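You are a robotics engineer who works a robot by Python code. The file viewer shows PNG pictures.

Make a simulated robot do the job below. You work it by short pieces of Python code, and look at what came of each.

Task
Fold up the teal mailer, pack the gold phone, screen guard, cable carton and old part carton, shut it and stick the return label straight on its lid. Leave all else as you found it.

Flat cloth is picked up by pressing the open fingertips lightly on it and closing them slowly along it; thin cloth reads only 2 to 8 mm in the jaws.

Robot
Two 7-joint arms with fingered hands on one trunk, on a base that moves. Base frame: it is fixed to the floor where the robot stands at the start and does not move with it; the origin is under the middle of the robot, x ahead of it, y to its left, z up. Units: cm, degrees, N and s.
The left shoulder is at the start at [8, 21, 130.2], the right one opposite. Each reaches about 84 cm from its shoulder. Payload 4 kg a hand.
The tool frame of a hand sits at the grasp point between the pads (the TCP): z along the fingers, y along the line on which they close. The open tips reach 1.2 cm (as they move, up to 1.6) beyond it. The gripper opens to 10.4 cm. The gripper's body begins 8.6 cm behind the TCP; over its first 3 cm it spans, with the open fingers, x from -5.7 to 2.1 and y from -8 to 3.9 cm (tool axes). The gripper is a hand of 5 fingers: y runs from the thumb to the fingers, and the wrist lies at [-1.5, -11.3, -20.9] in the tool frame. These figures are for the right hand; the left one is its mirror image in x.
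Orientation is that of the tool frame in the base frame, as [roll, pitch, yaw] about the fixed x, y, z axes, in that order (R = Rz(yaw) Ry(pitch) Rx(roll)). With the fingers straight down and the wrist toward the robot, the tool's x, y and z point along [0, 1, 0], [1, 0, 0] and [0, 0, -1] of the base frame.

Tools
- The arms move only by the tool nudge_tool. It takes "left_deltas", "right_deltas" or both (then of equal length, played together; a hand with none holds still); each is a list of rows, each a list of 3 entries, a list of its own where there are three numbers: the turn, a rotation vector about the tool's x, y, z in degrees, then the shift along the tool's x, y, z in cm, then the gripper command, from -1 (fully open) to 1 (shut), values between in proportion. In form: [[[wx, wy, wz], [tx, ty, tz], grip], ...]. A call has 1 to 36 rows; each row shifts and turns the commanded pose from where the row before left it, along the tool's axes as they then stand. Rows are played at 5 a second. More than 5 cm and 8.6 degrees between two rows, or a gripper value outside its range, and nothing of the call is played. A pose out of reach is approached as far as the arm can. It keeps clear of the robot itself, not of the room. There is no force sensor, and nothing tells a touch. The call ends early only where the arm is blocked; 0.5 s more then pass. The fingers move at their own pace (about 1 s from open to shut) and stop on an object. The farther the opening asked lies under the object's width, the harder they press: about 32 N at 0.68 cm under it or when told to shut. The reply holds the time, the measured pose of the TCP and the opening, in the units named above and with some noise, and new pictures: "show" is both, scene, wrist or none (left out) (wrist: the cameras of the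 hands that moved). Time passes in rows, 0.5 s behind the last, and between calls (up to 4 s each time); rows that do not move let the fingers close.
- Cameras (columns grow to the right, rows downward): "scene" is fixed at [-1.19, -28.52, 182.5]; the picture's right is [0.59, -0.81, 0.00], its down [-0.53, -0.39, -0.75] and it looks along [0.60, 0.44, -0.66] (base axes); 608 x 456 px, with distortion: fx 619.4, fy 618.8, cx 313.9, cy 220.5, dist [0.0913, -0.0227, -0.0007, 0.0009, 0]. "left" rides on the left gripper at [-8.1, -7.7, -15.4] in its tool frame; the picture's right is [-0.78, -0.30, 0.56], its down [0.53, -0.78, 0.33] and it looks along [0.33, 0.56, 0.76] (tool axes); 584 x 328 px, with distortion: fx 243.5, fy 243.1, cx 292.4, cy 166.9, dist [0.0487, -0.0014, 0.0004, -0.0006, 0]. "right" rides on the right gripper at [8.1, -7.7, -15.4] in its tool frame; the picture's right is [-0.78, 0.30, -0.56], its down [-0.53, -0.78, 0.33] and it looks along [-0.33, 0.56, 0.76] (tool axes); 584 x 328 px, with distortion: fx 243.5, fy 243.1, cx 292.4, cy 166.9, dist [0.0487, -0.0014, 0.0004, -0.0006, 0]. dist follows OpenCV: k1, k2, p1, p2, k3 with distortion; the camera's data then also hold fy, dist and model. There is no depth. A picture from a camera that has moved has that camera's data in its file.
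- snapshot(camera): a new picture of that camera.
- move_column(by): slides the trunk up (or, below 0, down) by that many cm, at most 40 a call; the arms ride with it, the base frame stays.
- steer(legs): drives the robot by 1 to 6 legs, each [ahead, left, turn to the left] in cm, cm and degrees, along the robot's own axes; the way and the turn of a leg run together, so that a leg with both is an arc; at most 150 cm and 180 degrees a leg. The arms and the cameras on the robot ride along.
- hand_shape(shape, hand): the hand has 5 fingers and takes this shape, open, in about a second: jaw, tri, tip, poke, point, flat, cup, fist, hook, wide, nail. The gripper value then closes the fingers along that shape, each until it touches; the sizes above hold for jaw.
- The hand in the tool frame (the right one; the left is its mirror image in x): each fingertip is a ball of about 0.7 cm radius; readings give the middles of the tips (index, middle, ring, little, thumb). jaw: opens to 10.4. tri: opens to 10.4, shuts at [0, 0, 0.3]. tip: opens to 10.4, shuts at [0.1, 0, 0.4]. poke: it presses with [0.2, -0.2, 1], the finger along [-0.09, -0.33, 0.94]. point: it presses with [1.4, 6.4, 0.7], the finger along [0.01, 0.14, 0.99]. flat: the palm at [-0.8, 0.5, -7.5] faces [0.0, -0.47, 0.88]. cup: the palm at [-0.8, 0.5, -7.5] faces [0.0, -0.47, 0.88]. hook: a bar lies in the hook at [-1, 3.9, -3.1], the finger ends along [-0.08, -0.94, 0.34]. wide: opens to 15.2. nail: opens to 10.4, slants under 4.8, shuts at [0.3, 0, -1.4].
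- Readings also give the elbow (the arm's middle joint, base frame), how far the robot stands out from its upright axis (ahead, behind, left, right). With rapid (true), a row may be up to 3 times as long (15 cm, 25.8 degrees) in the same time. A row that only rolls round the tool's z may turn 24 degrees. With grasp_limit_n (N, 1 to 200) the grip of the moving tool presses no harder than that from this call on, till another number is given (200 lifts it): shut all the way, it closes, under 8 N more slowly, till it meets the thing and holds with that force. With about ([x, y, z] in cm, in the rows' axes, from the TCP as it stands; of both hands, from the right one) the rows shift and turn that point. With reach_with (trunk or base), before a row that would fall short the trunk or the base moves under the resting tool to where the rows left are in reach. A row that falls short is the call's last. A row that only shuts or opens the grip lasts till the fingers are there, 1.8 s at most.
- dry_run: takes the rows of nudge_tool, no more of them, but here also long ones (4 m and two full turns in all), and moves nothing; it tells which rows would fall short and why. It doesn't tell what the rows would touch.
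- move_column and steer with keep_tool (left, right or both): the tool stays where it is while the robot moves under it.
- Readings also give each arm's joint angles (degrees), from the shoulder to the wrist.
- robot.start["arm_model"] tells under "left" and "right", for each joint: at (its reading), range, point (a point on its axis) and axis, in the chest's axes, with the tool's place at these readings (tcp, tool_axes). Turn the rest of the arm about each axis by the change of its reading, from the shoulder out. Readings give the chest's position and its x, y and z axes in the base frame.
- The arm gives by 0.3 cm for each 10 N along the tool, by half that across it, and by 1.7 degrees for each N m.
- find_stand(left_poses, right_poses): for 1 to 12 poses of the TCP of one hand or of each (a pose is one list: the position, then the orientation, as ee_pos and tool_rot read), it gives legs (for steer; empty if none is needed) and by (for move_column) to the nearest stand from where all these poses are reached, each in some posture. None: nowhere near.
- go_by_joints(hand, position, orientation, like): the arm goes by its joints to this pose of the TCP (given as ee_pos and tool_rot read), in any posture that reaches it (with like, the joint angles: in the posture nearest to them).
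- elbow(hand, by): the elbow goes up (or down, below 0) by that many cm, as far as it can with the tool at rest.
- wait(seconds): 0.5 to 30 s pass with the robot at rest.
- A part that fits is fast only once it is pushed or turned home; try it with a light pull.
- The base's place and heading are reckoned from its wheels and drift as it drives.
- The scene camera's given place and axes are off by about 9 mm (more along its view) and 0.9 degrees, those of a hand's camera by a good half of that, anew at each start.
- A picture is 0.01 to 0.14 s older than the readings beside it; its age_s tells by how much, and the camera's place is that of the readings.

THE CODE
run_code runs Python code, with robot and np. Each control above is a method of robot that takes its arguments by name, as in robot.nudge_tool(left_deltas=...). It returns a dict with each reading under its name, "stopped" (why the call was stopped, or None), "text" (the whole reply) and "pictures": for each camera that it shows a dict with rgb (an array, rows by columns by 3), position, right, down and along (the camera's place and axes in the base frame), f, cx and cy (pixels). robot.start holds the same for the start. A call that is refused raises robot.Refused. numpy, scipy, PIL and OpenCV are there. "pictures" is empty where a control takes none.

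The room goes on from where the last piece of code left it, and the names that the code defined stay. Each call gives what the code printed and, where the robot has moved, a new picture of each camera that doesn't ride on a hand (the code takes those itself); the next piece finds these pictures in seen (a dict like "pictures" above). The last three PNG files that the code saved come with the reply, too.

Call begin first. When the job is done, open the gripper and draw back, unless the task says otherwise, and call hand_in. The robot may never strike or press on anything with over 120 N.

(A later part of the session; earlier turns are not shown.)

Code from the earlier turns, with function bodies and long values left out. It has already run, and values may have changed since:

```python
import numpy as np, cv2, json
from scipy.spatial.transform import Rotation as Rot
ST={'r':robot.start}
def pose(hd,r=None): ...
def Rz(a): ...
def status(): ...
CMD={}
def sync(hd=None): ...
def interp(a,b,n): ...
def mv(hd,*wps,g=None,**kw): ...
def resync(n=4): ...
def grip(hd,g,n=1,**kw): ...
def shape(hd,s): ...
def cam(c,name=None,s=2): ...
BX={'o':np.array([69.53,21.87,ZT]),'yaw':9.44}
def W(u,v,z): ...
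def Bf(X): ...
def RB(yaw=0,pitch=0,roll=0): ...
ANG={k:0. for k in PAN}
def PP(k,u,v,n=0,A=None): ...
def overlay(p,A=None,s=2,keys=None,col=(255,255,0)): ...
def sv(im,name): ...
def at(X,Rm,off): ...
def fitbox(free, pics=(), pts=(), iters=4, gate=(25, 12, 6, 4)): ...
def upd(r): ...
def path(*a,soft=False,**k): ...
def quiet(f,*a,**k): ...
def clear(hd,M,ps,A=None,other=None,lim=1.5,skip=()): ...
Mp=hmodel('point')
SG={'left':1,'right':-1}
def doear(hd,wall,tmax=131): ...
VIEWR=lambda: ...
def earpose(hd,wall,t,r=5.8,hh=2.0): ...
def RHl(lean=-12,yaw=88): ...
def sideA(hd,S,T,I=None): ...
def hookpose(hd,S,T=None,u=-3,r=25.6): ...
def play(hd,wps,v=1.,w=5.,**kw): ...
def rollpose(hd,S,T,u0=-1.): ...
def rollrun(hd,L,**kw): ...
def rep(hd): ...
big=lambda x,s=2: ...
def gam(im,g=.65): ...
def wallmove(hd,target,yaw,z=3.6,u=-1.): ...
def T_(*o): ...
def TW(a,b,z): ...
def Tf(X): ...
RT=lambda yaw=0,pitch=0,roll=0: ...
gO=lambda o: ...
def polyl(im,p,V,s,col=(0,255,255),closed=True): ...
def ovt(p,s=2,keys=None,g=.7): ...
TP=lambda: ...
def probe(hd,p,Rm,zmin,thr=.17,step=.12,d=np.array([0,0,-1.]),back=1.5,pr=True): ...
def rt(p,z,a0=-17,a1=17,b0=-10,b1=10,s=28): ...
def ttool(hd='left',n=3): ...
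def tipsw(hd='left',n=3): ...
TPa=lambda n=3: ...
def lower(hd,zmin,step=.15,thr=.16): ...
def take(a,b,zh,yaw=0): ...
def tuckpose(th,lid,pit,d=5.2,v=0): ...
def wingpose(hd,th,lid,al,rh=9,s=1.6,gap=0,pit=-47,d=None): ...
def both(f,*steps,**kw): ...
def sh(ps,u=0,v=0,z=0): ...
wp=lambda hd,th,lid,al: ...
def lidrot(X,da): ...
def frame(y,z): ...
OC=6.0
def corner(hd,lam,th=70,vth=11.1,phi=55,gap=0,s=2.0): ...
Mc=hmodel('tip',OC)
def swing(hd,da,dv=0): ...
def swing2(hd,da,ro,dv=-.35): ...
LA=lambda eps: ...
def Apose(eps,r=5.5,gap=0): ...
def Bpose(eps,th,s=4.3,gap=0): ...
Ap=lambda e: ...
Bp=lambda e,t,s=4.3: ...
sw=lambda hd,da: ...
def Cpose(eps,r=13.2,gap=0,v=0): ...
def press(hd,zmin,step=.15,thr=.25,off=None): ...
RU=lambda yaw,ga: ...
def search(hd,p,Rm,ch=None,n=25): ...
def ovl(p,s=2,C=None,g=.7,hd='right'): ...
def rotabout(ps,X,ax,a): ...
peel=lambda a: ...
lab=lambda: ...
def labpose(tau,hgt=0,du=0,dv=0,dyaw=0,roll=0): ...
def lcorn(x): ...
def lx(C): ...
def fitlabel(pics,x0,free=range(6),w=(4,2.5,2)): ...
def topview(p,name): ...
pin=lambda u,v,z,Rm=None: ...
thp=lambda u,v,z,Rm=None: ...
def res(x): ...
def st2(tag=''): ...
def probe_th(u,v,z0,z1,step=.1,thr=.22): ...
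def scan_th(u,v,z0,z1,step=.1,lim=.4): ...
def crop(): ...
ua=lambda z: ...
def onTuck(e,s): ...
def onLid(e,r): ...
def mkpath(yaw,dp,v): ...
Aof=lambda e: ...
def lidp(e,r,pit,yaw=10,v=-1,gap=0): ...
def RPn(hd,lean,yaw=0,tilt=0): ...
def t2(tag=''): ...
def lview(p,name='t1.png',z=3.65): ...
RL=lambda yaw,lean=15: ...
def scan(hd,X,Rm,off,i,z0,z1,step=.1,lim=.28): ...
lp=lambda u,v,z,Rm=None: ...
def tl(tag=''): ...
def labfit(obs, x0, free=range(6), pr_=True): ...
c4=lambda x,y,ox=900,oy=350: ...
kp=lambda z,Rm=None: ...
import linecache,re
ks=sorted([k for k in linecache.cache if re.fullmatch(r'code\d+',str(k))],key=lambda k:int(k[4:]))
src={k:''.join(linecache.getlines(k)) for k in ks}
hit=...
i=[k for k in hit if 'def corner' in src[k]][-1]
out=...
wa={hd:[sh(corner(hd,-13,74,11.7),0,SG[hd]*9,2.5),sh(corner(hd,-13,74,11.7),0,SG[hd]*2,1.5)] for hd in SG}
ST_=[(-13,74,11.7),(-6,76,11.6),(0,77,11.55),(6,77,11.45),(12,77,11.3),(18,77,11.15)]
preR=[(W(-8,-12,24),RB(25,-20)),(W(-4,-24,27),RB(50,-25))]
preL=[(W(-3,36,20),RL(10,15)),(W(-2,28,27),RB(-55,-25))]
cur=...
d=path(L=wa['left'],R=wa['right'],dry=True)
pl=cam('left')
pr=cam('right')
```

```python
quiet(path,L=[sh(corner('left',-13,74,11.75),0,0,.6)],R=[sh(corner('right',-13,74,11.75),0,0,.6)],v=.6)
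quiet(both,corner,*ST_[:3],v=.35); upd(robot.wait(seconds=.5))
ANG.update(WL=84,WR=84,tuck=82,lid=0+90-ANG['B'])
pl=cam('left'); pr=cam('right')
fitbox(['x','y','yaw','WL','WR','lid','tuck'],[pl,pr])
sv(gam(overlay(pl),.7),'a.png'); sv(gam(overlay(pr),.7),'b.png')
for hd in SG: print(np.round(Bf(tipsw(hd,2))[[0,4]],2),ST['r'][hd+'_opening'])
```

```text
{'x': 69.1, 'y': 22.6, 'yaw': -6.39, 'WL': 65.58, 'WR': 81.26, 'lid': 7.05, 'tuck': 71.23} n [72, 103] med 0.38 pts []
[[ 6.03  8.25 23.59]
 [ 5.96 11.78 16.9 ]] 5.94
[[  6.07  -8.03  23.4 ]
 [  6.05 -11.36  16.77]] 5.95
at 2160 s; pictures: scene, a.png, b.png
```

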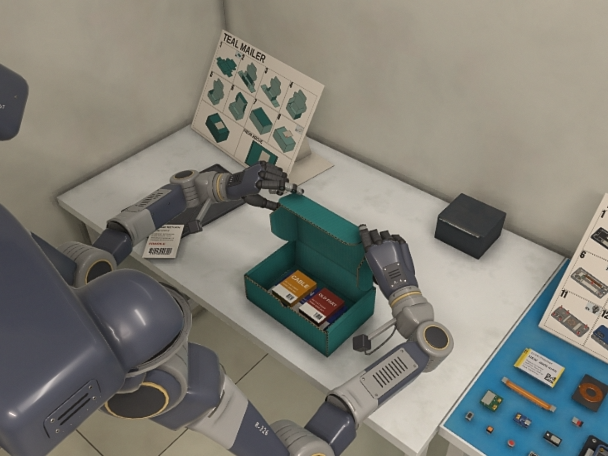

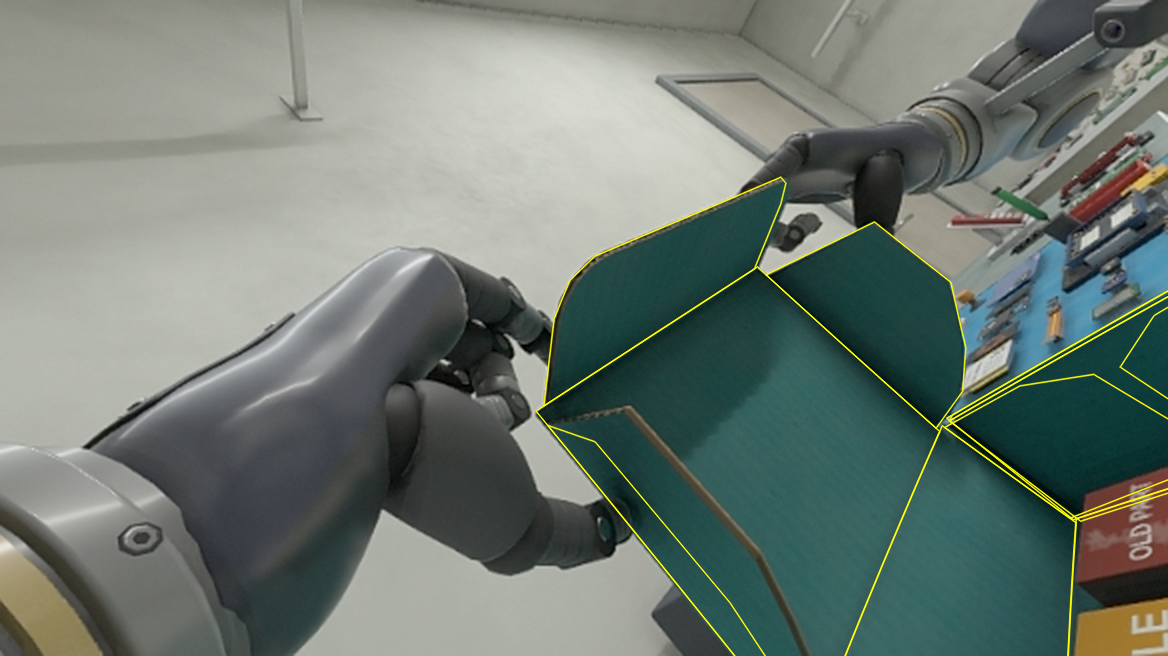

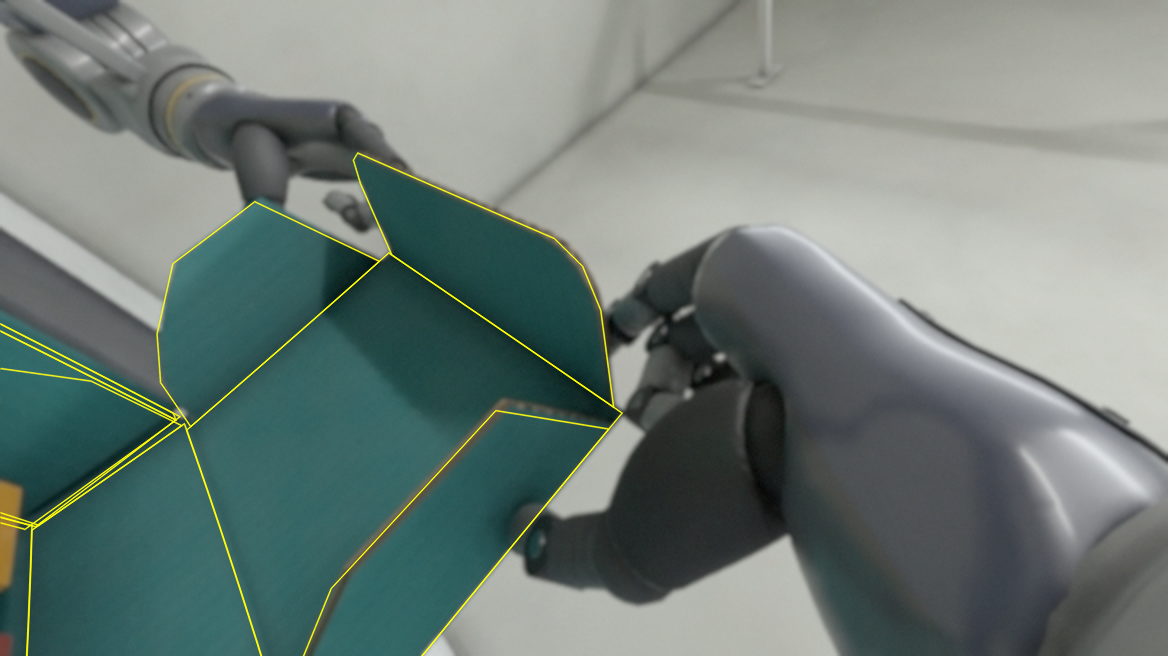

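```python
BX['o'][:2]=[69.0,22.7]; BX['yaw']=-6.5
st_=((6,71,11.5),(12,72,11.35),(18,73,11.2))
d=both(corner,*st_,dry=True); assert d.startswith('every'),d
quiet(both,corner,*st_,v=.35); upd(robot.wait(seconds=.5))
ANG.update(WL=92,WR=92,tuck=76,lid=18+90-ANG['B'])
pl=cam('left'); pr=cam('right'); keep=(BX['o'].copy(),BX['yaw'])
fitbox(['x','y','yaw','WL','WR','lid','tuck'],[pl,pr])
sv(gam(overlay(pl),.7),'a.png'); sv(gam(overlay(pr),.7),'b.png')
for hd in SG: print(np.round(Bf(tipsw(hd,2))[[0,4]],2),ST['r'][hd+'_opening'])
```

```text
{'x': 67.96, 'y': 22.81, 'yaw': -8.01, 'WL': 75.37, 'WR': 72.24, 'lid': 23.33, 'tuck': 73.68} n [18, 63] med 0.36 pts []
[[ 2.28  7.96 22.51]
 [ 2.1  11.52 15.83]] 6.05
[[  2.88  -7.57  22.17]
 [  2.8  -10.86  15.44]] 5.97
at 2167 s; pictures: scene, a.png, b.png
```

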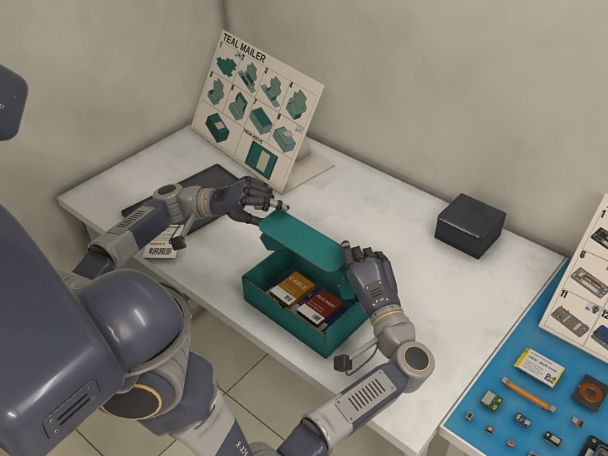

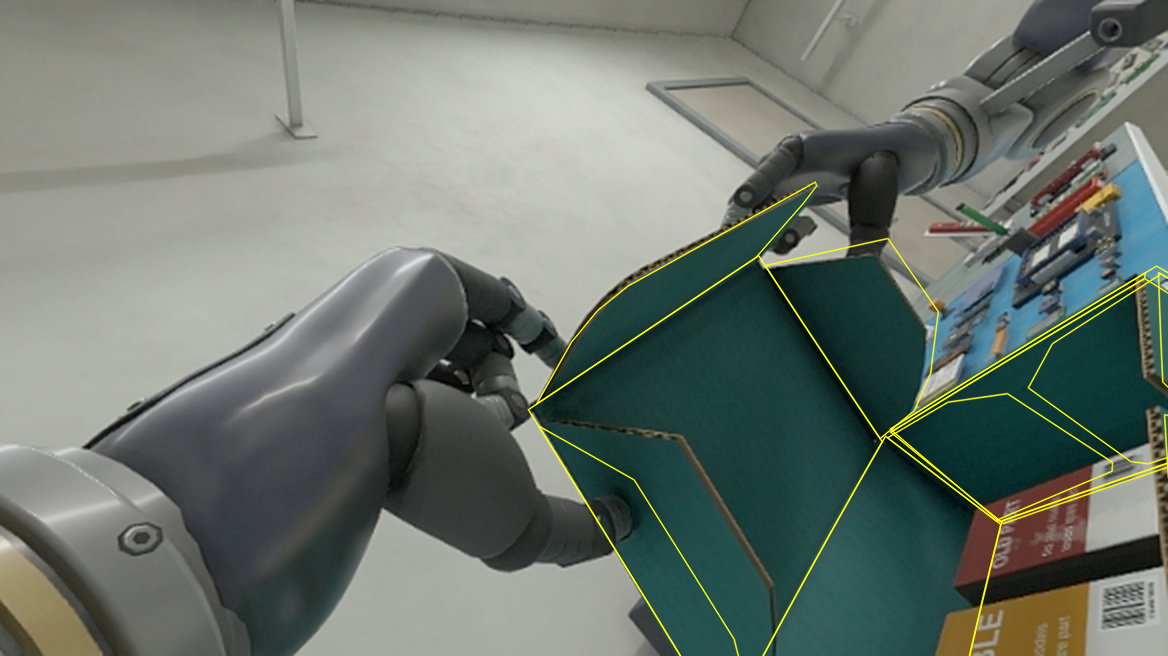

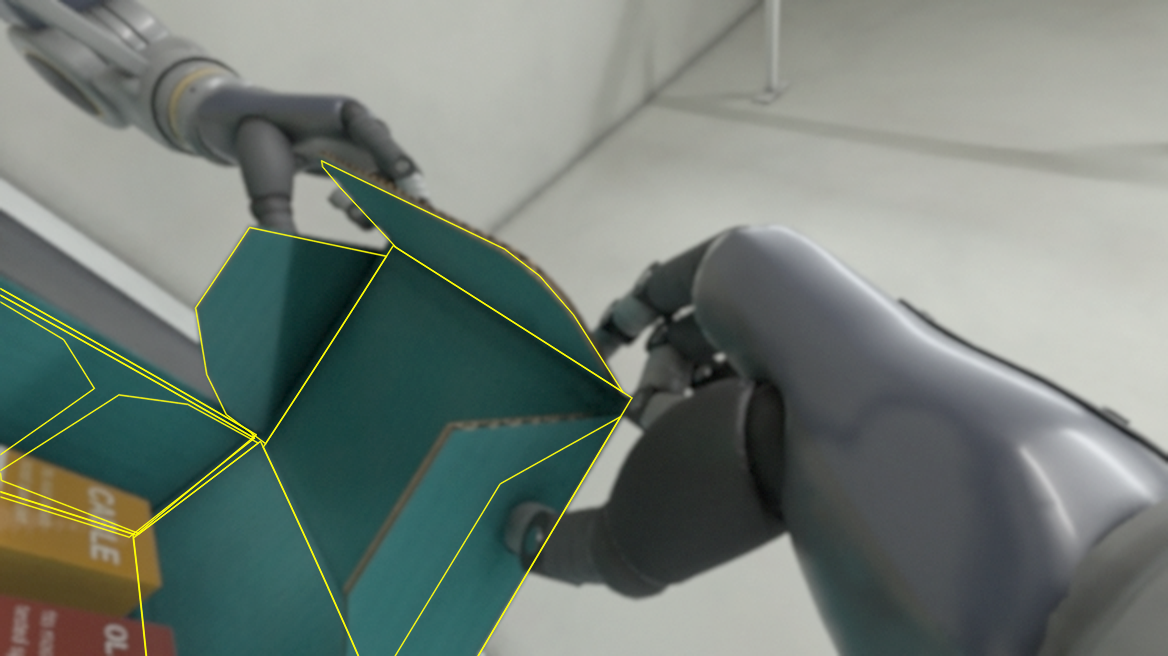

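```python
ANG.update(WL=86,WR=96)
pts=[(pl,'WL',(26.29,16.94),(682,436)),(pl,'WL',(21.14,16.96),(773,587)),(pl,'WR',(26.29,-16.94),(882,256)),(pr,'WR',(26.29,-16.94),(450,427)),(pr,'WR',(21.14,-16.96),(346,590)),(pr,'WL',(26.29,16.94),(249,228)),(pl,'lid',(29.4,10.4),(529,410)),(pr,'lid',(29.4,-10.4),(631,398))]
fitbox(['WL','WR'],pts=pts)
fitbox(['x','y','yaw','WL','WR','lid','tuck'],[pl,pr],pts=pts,gate=(8,6,4,4))
sv(gam(overlay(pl),.7),'a.png'); sv(gam(overlay(pr),.7),'b.png')
for hd in SG: print(np.round(Bf(tipsw(hd,2))[[0,4]],2),ST['r'][hd+'_opening'])
print(np.round([Bf(PP(k,16.04,s*13.02)) for k,s in (('WL',1),('WR',-1))],2),np.round([Bf(PP(k,17.9,s*14.89)) for k,s in (('WL',1),('WR',-1))],2))
```

```text
{'WL': 94.33, 'WR': 94.49} n [] med 3.54 pts [[-3.0, 2.0], [-0.0, -4.0], [-3.0, -8.0], [-11.0, -0.0], [-18.0, 14.0], [6.0, 7.0], [-1.0, -1.0], [0.0, -1.0]]
{'x': 67.98, 'y': 22.87, 'yaw': -5.79, 'WL': 91.78, 'WR': 97.6, 'lid': 22.96, 'tuck': 73.1} n [13, 62] med 0.36 pts [[-4.0, -0.0], [1.0, -0.0], [-13.0, -0.0], [-5.0, 0.0], [-9.0, 4.0], [0.0, -0.0], [-3.0, -3.0], [1.0, 4.0]]
[[ 2.58  7.8  22.49]
 [ 2.5  11.38 15.78]] 6.0
[[  2.54  -7.72  22.2 ]
 [  2.3  -11.08  15.59]] 6.07
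[[  4.84  10.32   7.86]
 [  4.86 -10.05   7.87]] [[ 2.44 10.26  8.97]
 [ 2.48 -9.81  8.98]]
at 2169 s; pictures: scene, a.png, b.png
```

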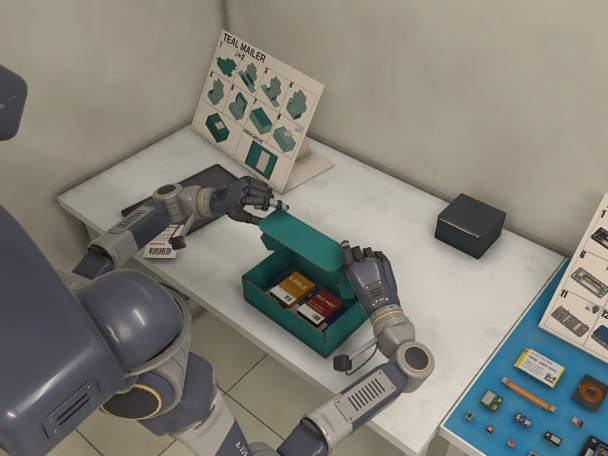

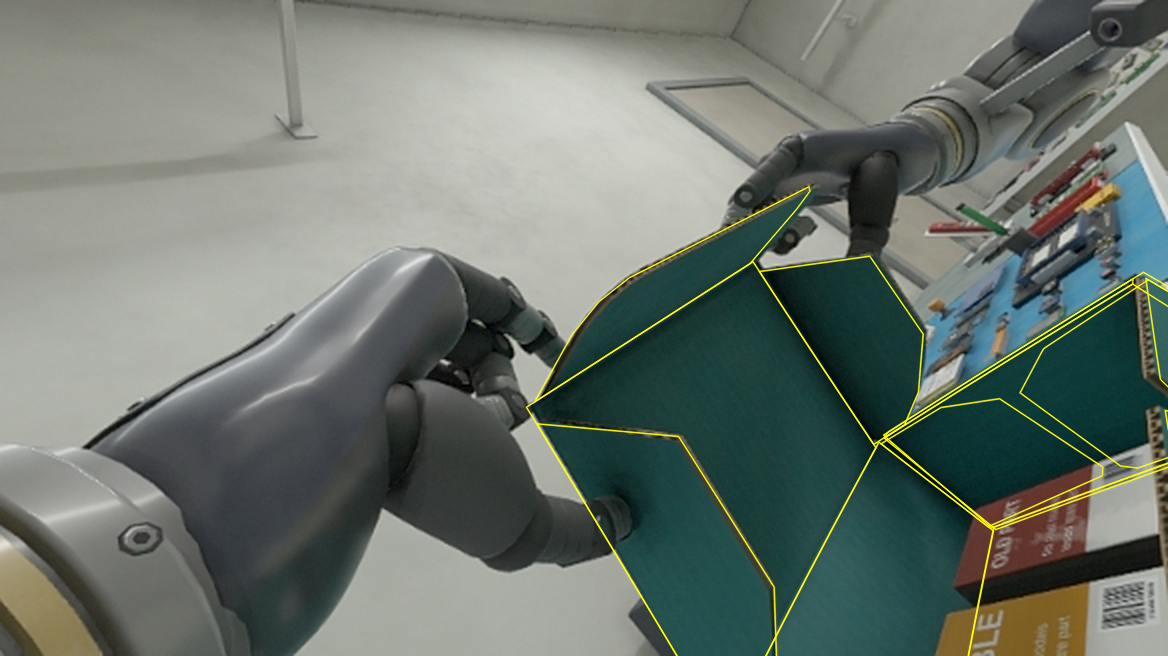

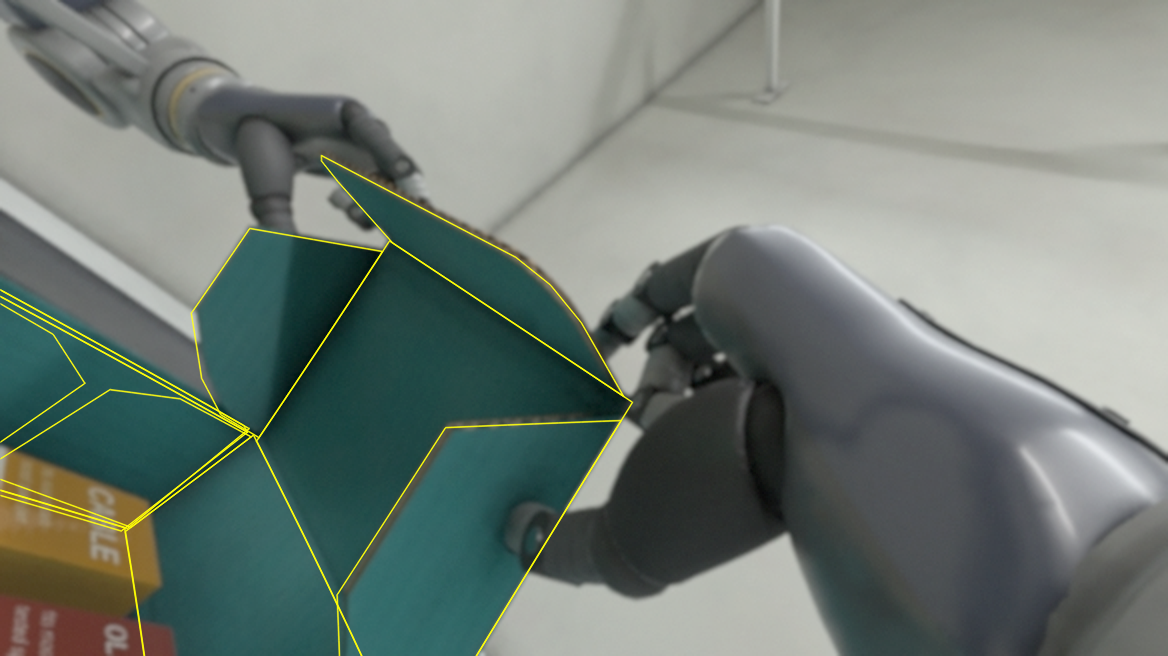

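```python
BX['yaw']=-6.5; BX['o'][:2]=[68.1,22.8]; resync(2)
IO={hd:np.array([0,3.7,.35]) for hd in SG}
T0={hd:CMD[hd][0]+CMD[hd][1]@IO[hd] for hd in SG}; R0={hd:CMD[hd][1] for hd in SG}; LID0=ANG['lid']
def swing(hd,da,dv=0): return sh(at(lidrot(T0[hd],da),R0[hd],IO[hd]),0,dv if hd=='left' else 0)
st_=((.5,-.2),(6,-.25),(12,-.25))
d=both(swing,*st_,dry=True); assert d.startswith('every'),d
quiet(both,swing,*st_,v=.3); upd(robot.wait(seconds=.5))
ANG['lid']=LID0+12
pl=cam('left'); pr=cam('right')
sv(gam(overlay(pl),.7),'a.png'); sv(gam(big(pl),.6),'b.png');sv(gam(big(pr),.6),'c.png')
for hd in SG: print(np.round(Bf(tipsw(hd,2))[[0,4]],2),ST['r'][hd+'_opening'])
```

```text
[[-0.65  7.68 21.01]
 [-0.98 11.15 14.25]] 6.02
[[ -0.56  -7.76  20.64]
 [ -0.68 -10.82  14.82]] 5.37
at 2176 s; pictures: scene, a.png, b.png, c.png
```

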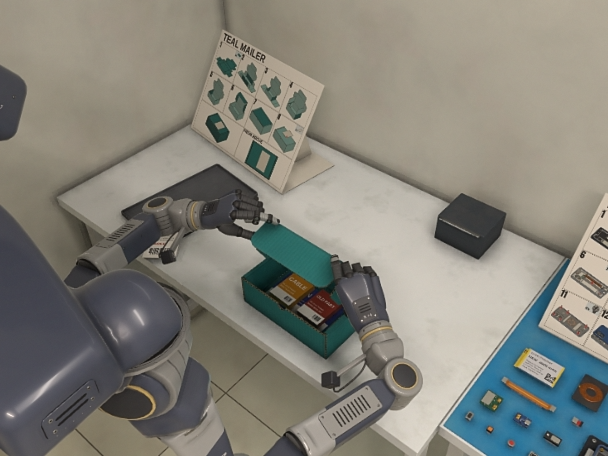

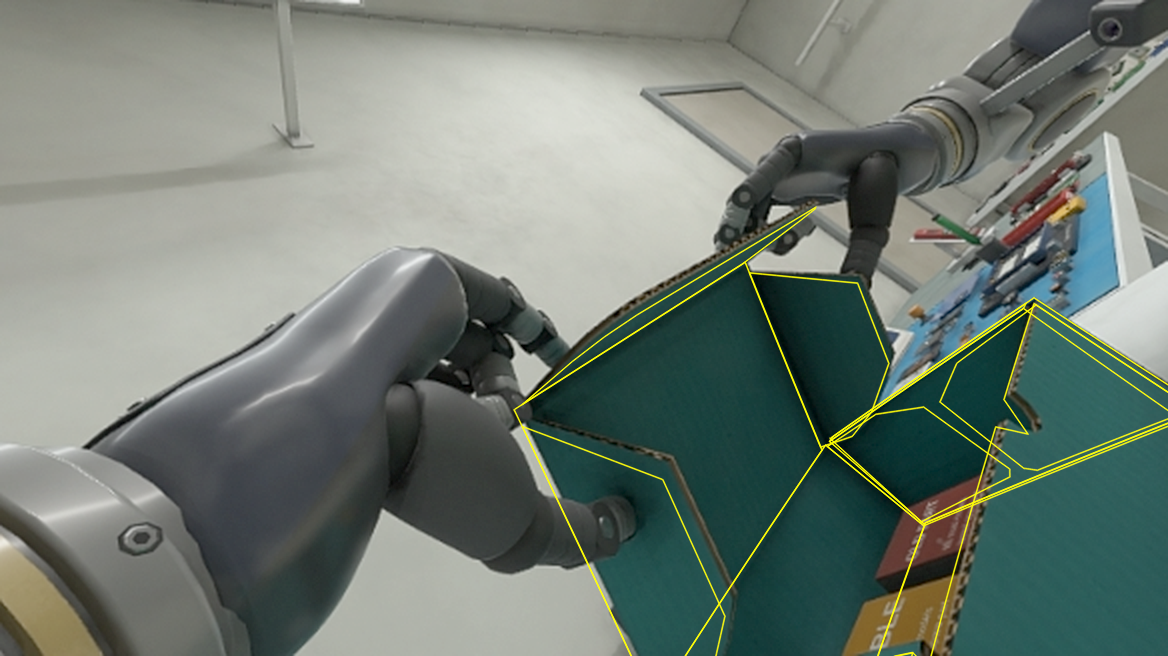

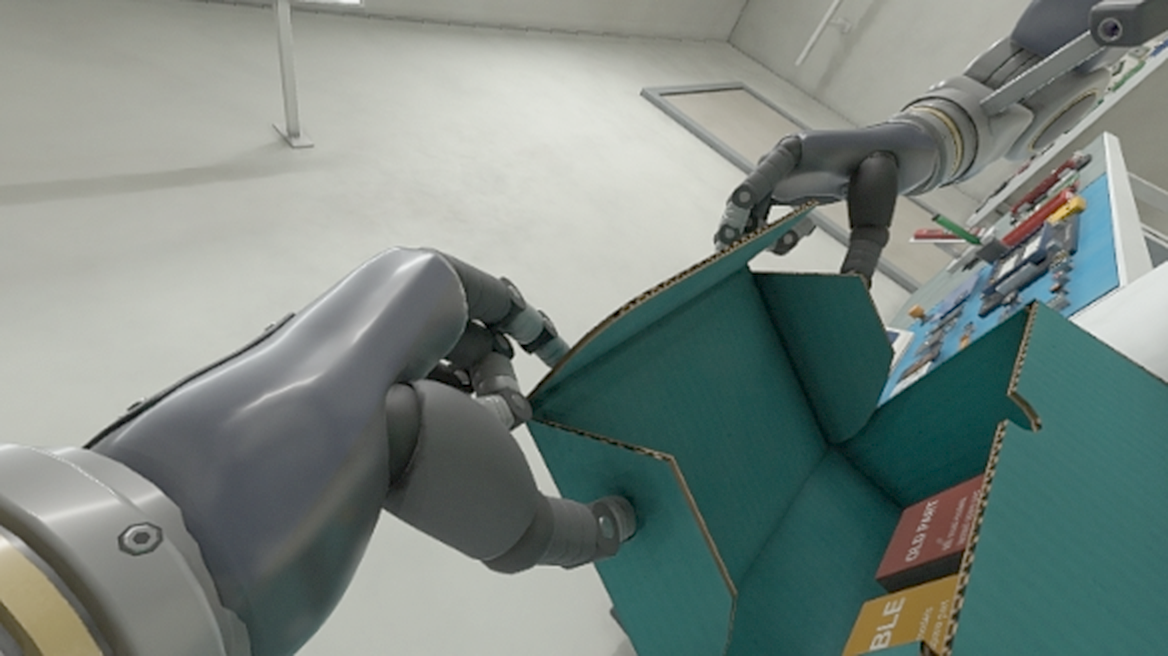

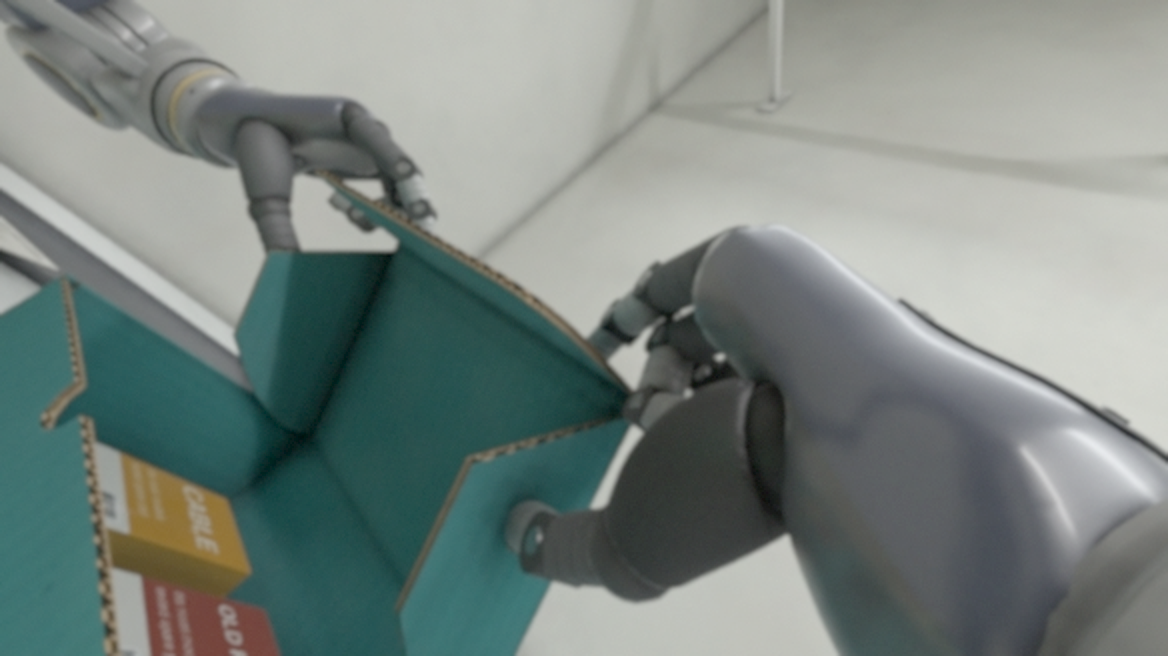

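```python
def swing2(hd,da,ro):
    Rm=Rot.from_rotvec(Rz(BX['yaw'])[:,0]*np.radians(SG[hd]*ro)).as_matrix()@R0[hd]
    return sh(at(lidrot(T0[hd],da),Rm,IO[hd]),0,-.25 if hd=='left' else 0)
st=((22,0),(30,12),(38,22),(42,28))
for hd in SG: print([clear(hd,Mc,swing2(hd,*a),{'lid':LID0+a[0],'tuck':76,'WL':90,'WR':90},lim=.8) for a in st],[round(float(Bf(swing2(hd,*a)[0]+swing2(hd,*a)[1]@[0,-11.3,-20.9])[2]),1) for a in st])
d=both(swing2,*st,(34,28),(24,28),(18,28),dry=True); assert d.startswith('every'),d
quiet(both,swing2,*st,v=.4,w=3); upd(robot.wait(seconds=.5))
pl=cam('left'); pr=cam('right'); sv(np.vstack([gam(big(pl),.6)[100:],gam(big(pr),.6)[100:]]),'a.png')
quiet(both,swing2,(34,28),(24,28),(18,28),v=.5,w=3); upd(robot.wait(seconds=1))
pl=cam('left'); pr=cam('right'); sv(np.vstack([gam(big(pl),.6)[100:],gam(big(pr),.6)[100:]]),'b.png')
```

```text
[{'lid': (0.5, (0, 4, 0)), 'tuck': (0.4, (0, 4, 0)), 'WL': (-0.2, (0, -4, 0))}, {'lid': (0.5, (0, 4, 0)), 'tuck': (0.4, (0, 4, 0))}, {'lid': (0.5, (0, 4, 0)), 'tuck': (0.4, (0, 4, 0))}, {'lid': (0.5, (0, 4, 0)), 'tuck': (0.4, (0, 4, 0))}] [14.0, 17.1, 19.3, 20.7]
[{'lid': (0.2, (0, 4, 0)), 'tuck': (0.2, (0, 4, 0)), 'WR': (-0.3, (0, -4, 0))}, {'lid': (0.2, (0, 4, 0)), 'tuck': (0.2, (0, 4, 0))}, {'lid': (0.2, (0, 4, 0)), 'tuck': (0.2, (0, 4, 0))}, {'lid': (0.2, (0, 4, 0)), 'tuck': (0.2, (0, 4, 0))}] [13.8, 16.9, 19.2, 20.6]
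at 2187 s; pictures: scene, a.png, b.png
```

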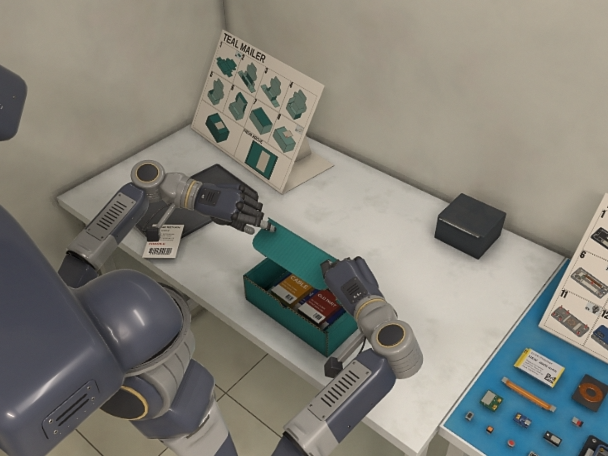

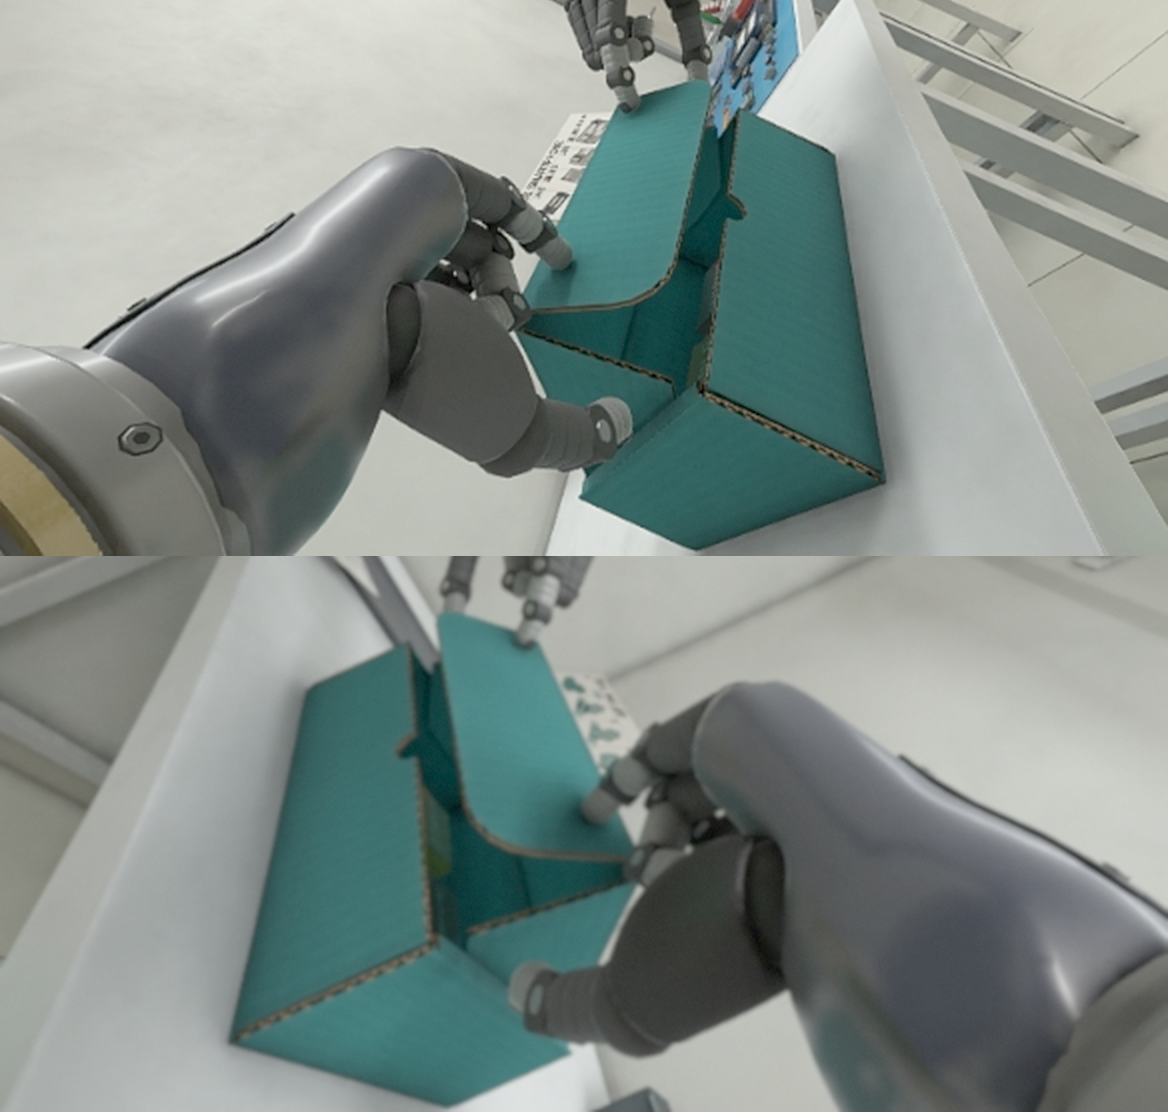

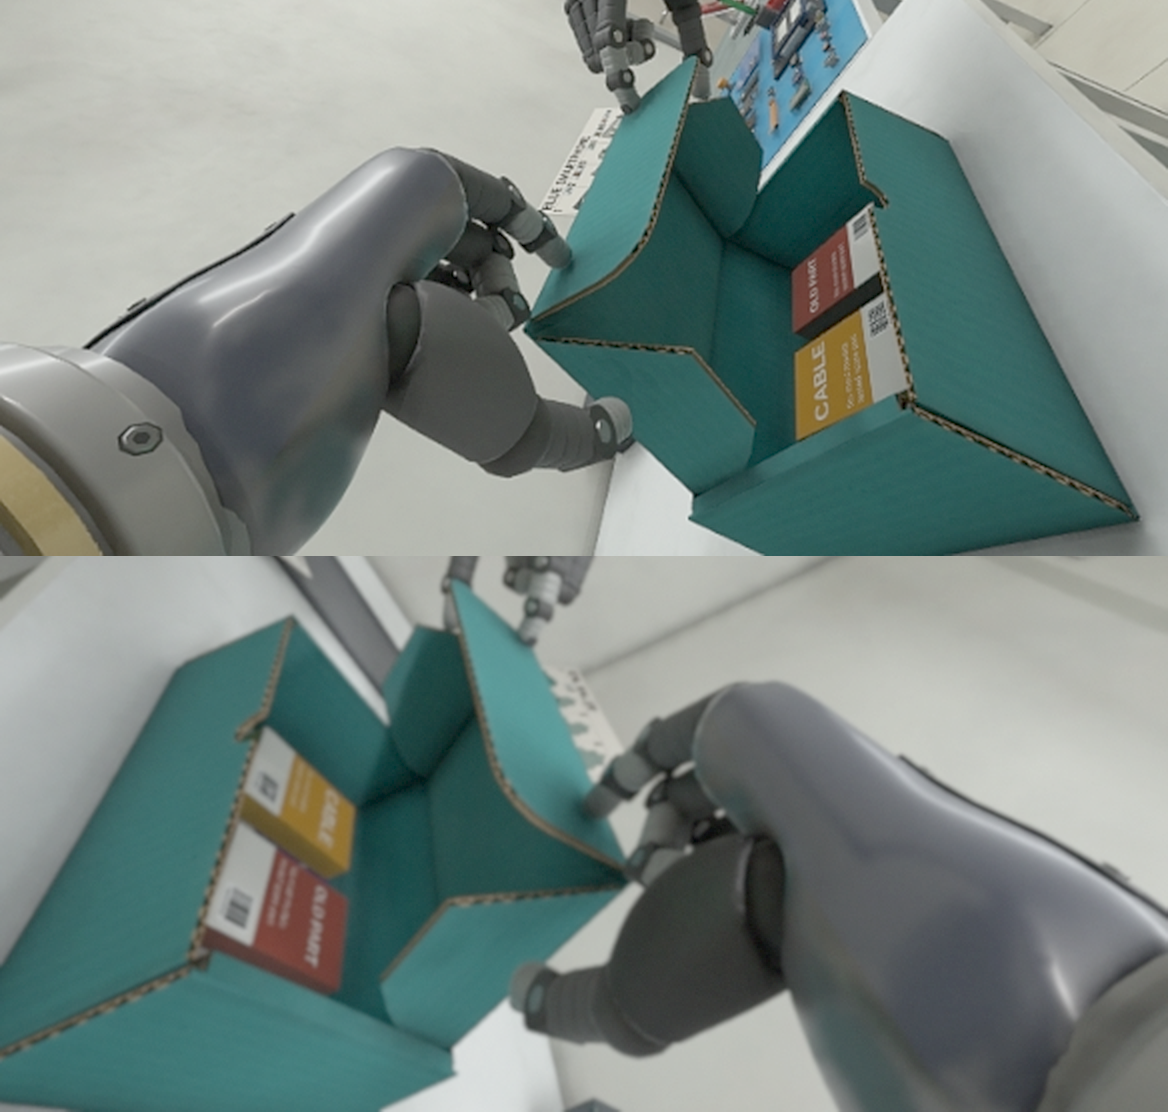

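```python
quiet(both,swing2,(12,28),v=.3,w=3); upd(robot.wait(seconds=1))
pl=cam('left'); pr=cam('right'); ANG.update(lid=LID0+17,tuck=73,WL=88,WR=88)
fitbox(['x','y','yaw','lid','tuck'],[pl,pr]); print('eps',180-ANG['B']-ANG['lid'])
sv(np.vstack([gam(overlay(pl,keys=['lid','tuck','F','WL']),.6)[100:],gam(overlay(pr,keys=['lid','tuck','F','WR']),.6)[100:]]),'b.png')
print([clear(hd,Mc,pose(hd),lim=1.5) for hd in SG])
```

```text
{'x': 68.24, 'y': 22.82, 'yaw': -5.79, 'lid': 31.63, 'tuck': 81.3} n [88, 123] med 0.75 pts []
eps 61.36577596946119
[{'lid': (0.8, (0, 4, 0)), 'tuck': (0.2, (0, 4, 0))}, {'lid': (0.7, (0, 4, 0)), 'tuck': (-0.1, (0, 4, 0))}]
at 2189 s; pictures: scene, b.png
```

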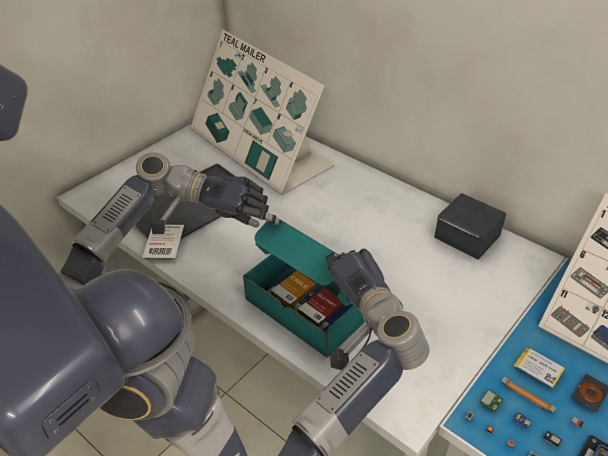

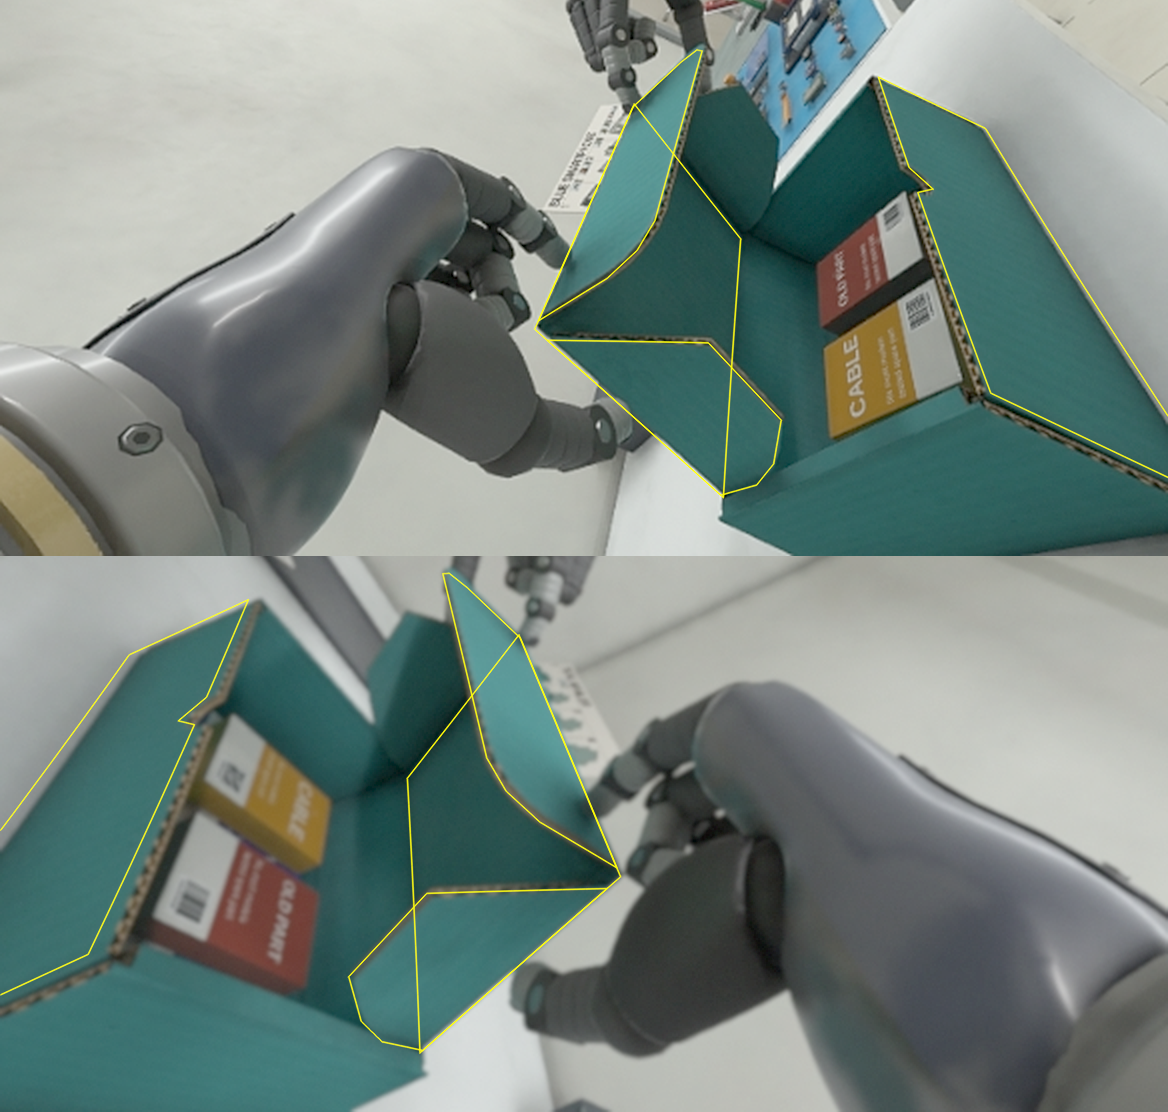

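```python
quiet(both,swing2,(22,28),(33,28),v=.4,w=3); upd(robot.wait(seconds=.5))
pl=cam('left'); pr=cam('right'); ANG.update(lid=LA(39),tuck=77)
fitbox(['x','y','yaw','lid','tuck'],[pl,pr]); eps=180-ANG['B']-ANG['lid']; print('eps',eps)
sv(np.vstack([gam(overlay(pl,keys=['lid','tuck','F','WL']),.6)[100:],gam(overlay(pr,keys=['lid','tuck','F','WR']),.6)[100:]]),'b.png')
rA=6.0
RA=Rot.from_rotvec(Rz(BX['yaw'])[:,1]*np.radians(3)).as_matrix()@RB(-85,-8,0); RBb=RB(38,-28)
wl=[sh(CMD['left'],0,0,1.5),sh(CMD['left'],0,3,4),(W(1,24,22),RB(-62,-18)),sh(Apose(40,rA),3,12,9),sh(Apose(40,rA),3,0,4),Apose(40,rA,gap=1),Apose(36,rA),Apose(12,rA)]
print(mv('left',*wl,dry=True)[:400])
cur=CMD['left']
for q in wl[2:6]: print([clear('left',Mp,x,other=(Mc,CMD['right']),lim=1.5) for x in interp(cur,q,3)]); cur=q
```

```text
{'x': 68.17, 'y': 22.72, 'yaw': -5.52, 'lid': 51.72, 'tuck': 81.32} n [76, 115] med 0.37 pts []
eps 41.27560094164418
left hand would fall short: row 13, 17, 18 (row 13: joint 4 at its end (1 is at the shoulder); short by 1.7 cm and 5.0 degrees; another posture of the arm reaches the last pose; with reach_with the robot looks for a place from which the rows are in reach)
left fingertips at the last pose, as now bent (base frame): [[71.5, 24.9, 88.9], [72.7, 29.6, 93.3], [74.3, 30.0, 93.9], [75.6, 30.2, 94.5], [71
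[{}, {}, {}]
[{}, {}, {}]
[{}, {}, {}]
[{}, {}, {'lid': (0.8, (-1, 6, 0))}]
at 2193 s; pictures: scene, b.png
```

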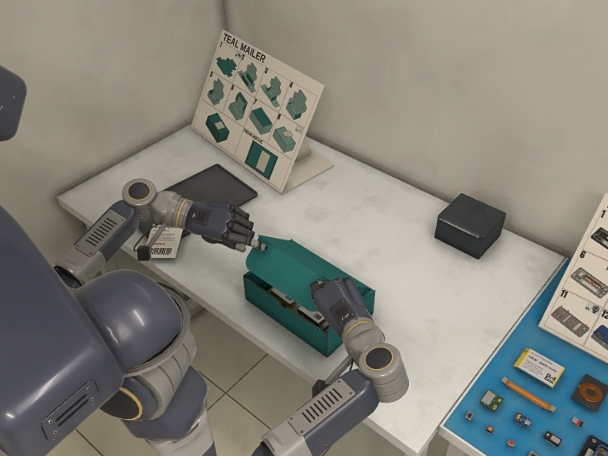

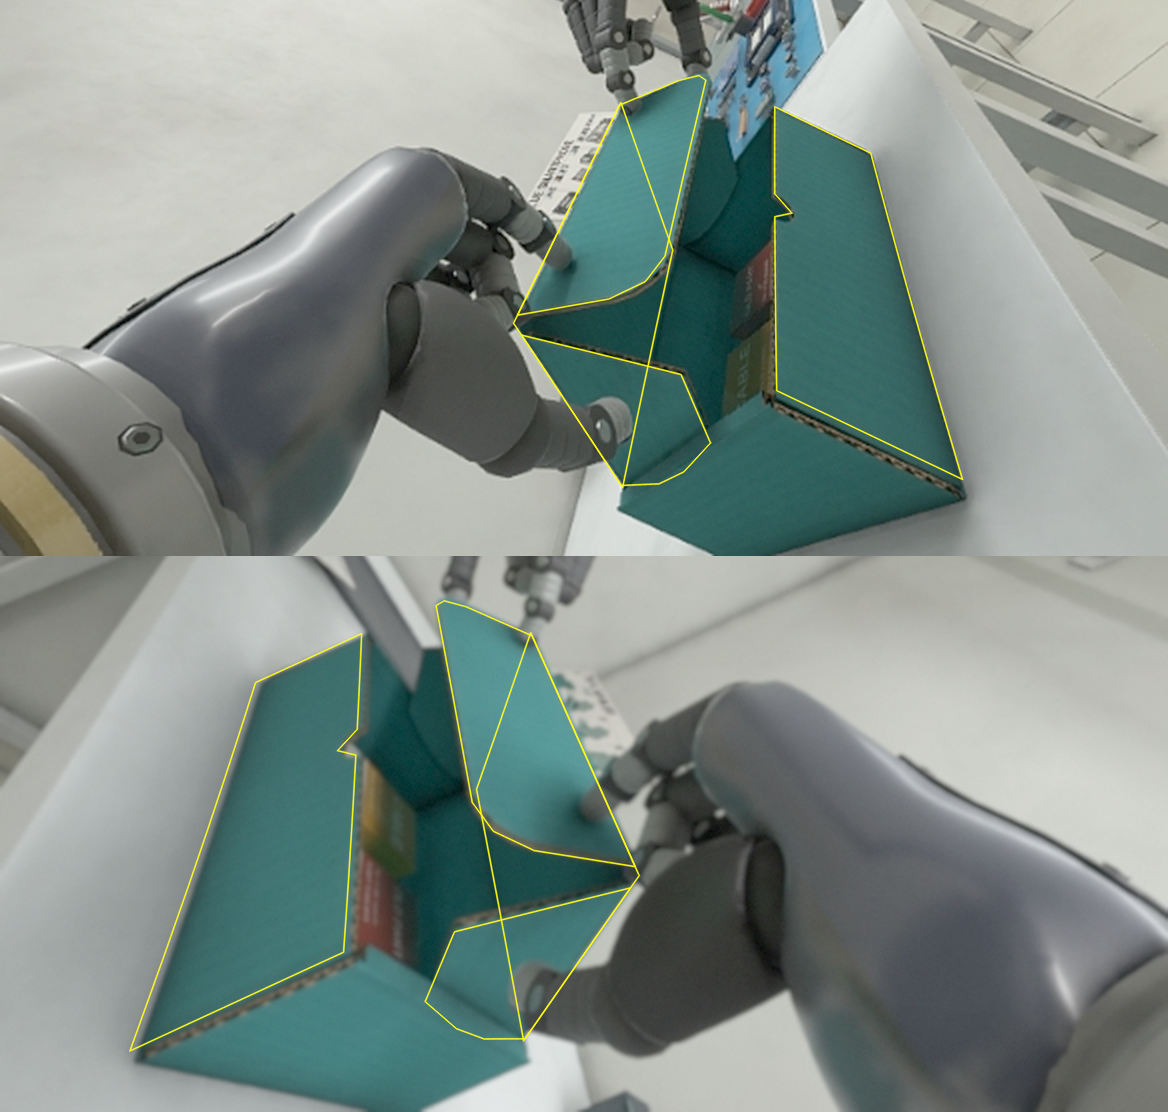

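```python
Ms=Mp[np.linalg.norm(Mp[:,:3]-[1.3,6.1,.2],axis=1)>2.5]
for ya,pa_,ti,r,v in ((-85,-8,3,6.5,1),(-80,-8,0,6.5,0),(-80,-5,0,7,1),(-75,-3,0,7,1),(-85,-8,0,7.5,1)):
    RA=Rot.from_rotvec(Rz(BX['yaw'])[:,1]*np.radians(ti)).as_matrix()@RB(ya,pa_,0)
    Ap=lambda e,gap=0: sh(Apose(e,r,gap),0,v,0)
    wl=[sh(CMD['left'],0,0,1.5),sh(CMD['left'],0,3,4),(W(1,24,22),RB(-62,-18)),sh(Ap(41),1.5,10,7),sh(Ap(41),1.5,0,3),Ap(41,1),Ap(36),Ap(12)]
    print((ya,pa_,ti,r,v),mv('left',*wl,dry=True)[:120].split('\n')[0],[clear('left',Ms,Ap(e),{'lid':LA(e)},other=(Mp,Bpose(e,100)),lim=2.5) for e in (41,25)])
```

```text
(-85, -8, 3, 6.5, 1) left hand would fall short: row 13, 17 (row 13: joint 4 at its end (1 is at the shoulder); short by 0.6 cm and 2.0 degre [{'lid': (1.0, (-2, 1, -3))}, {'lid': (1.4, (-2, 1, -3))}]
(-80, -8, 0, 6.5, 0) every row is in reach [{'lid': (0.6, (-2, 1, -3))}, {'lid': (1.2, (-2, 1, -3))}]
(-80, -5, 0, 7, 1) every row is in reach [{'lid': (0.8, (-2, 1, -3))}, {'lid': (1.4, (-2, 1, -3))}]
(-75, -3, 0, 7, 1) every row is in reach [{'lid': (0.7, (-2, 1, -3))}, {'lid': (1.4, (-2, 1, -3))}]
(-85, -8, 0, 7.5, 1) every row is in reach [{'lid': (0.9, (-2, 1, -3))}, {'lid': (1.3, (-2, 1, -3))}]
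at 2193 s; pictures: scene
```

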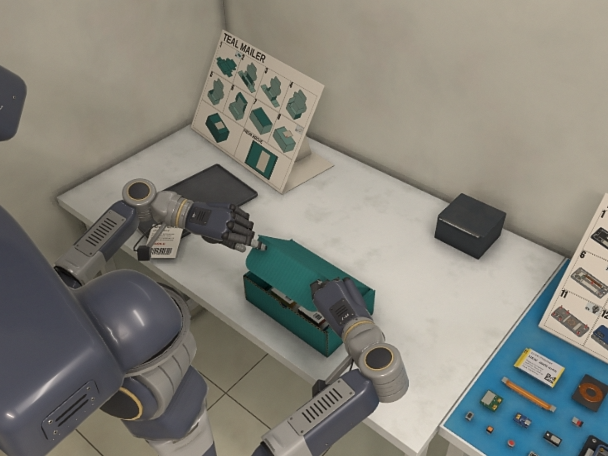

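```python
BX['yaw']=-6.0; RA=RB(-80,-5,0); RBb=RB(38,-28); rA=7.0
Ap=lambda e,gap=0: sh(Apose(e,rA,gap),0,.5,0)
wl=[sh(CMD['left'],0,0,1.5),sh(CMD['left'],0,3,4),(W(1,24,22),RB(-62,-18)),sh(Ap(41),1.5,10,7),sh(Ap(41),1.5,0,3),Ap(41,1)]
quiet(mv,'left',wl[0],v=.4); quiet(mv,'left',*wl[1:3],v=1.8,w=5); shape('left','point')
d=mv('left',*wl[3:],Ap(36),Ap(12),dry=True); assert d.startswith('every'),d
quiet(mv,'left',*wl[3:],v=1.5,w=5); upd(robot.wait(seconds=.5)); sync('left')
quiet(mv,'left',Ap(41,.2),Ap(38),Ap(36),v=.25); upd(robot.wait(seconds=.5))
pl=cam('left'); pr=cam('right'); ANG.update(lid=LA(36),tuck=76)
fitbox(['x','y','yaw','lid','tuck'],[pl,pr]); eps=180-ANG['B']-ANG['lid']; print('eps',eps,clear('right',Mc,pose('right'),lim=2))
sv(np.vstack([gam(overlay(pl,keys=['lid','tuck','F','WL']),.6)[100:],gam(overlay(pr,keys=['lid','tuck','F','WR']),.6)[100:]]),'b.png')
```

```text
{'x': 68.28, 'y': 22.8, 'yaw': -5.23, 'lid': 56.14, 'tuck': 78.45} n [134, 112] med 0.65 pts []
eps 36.85831203742592 {'lid': (0.3, (0, 4, 0)), 'tuck': (0.1, (0, 4, 0))}
at 2206 s; pictures: scene, b.png
```

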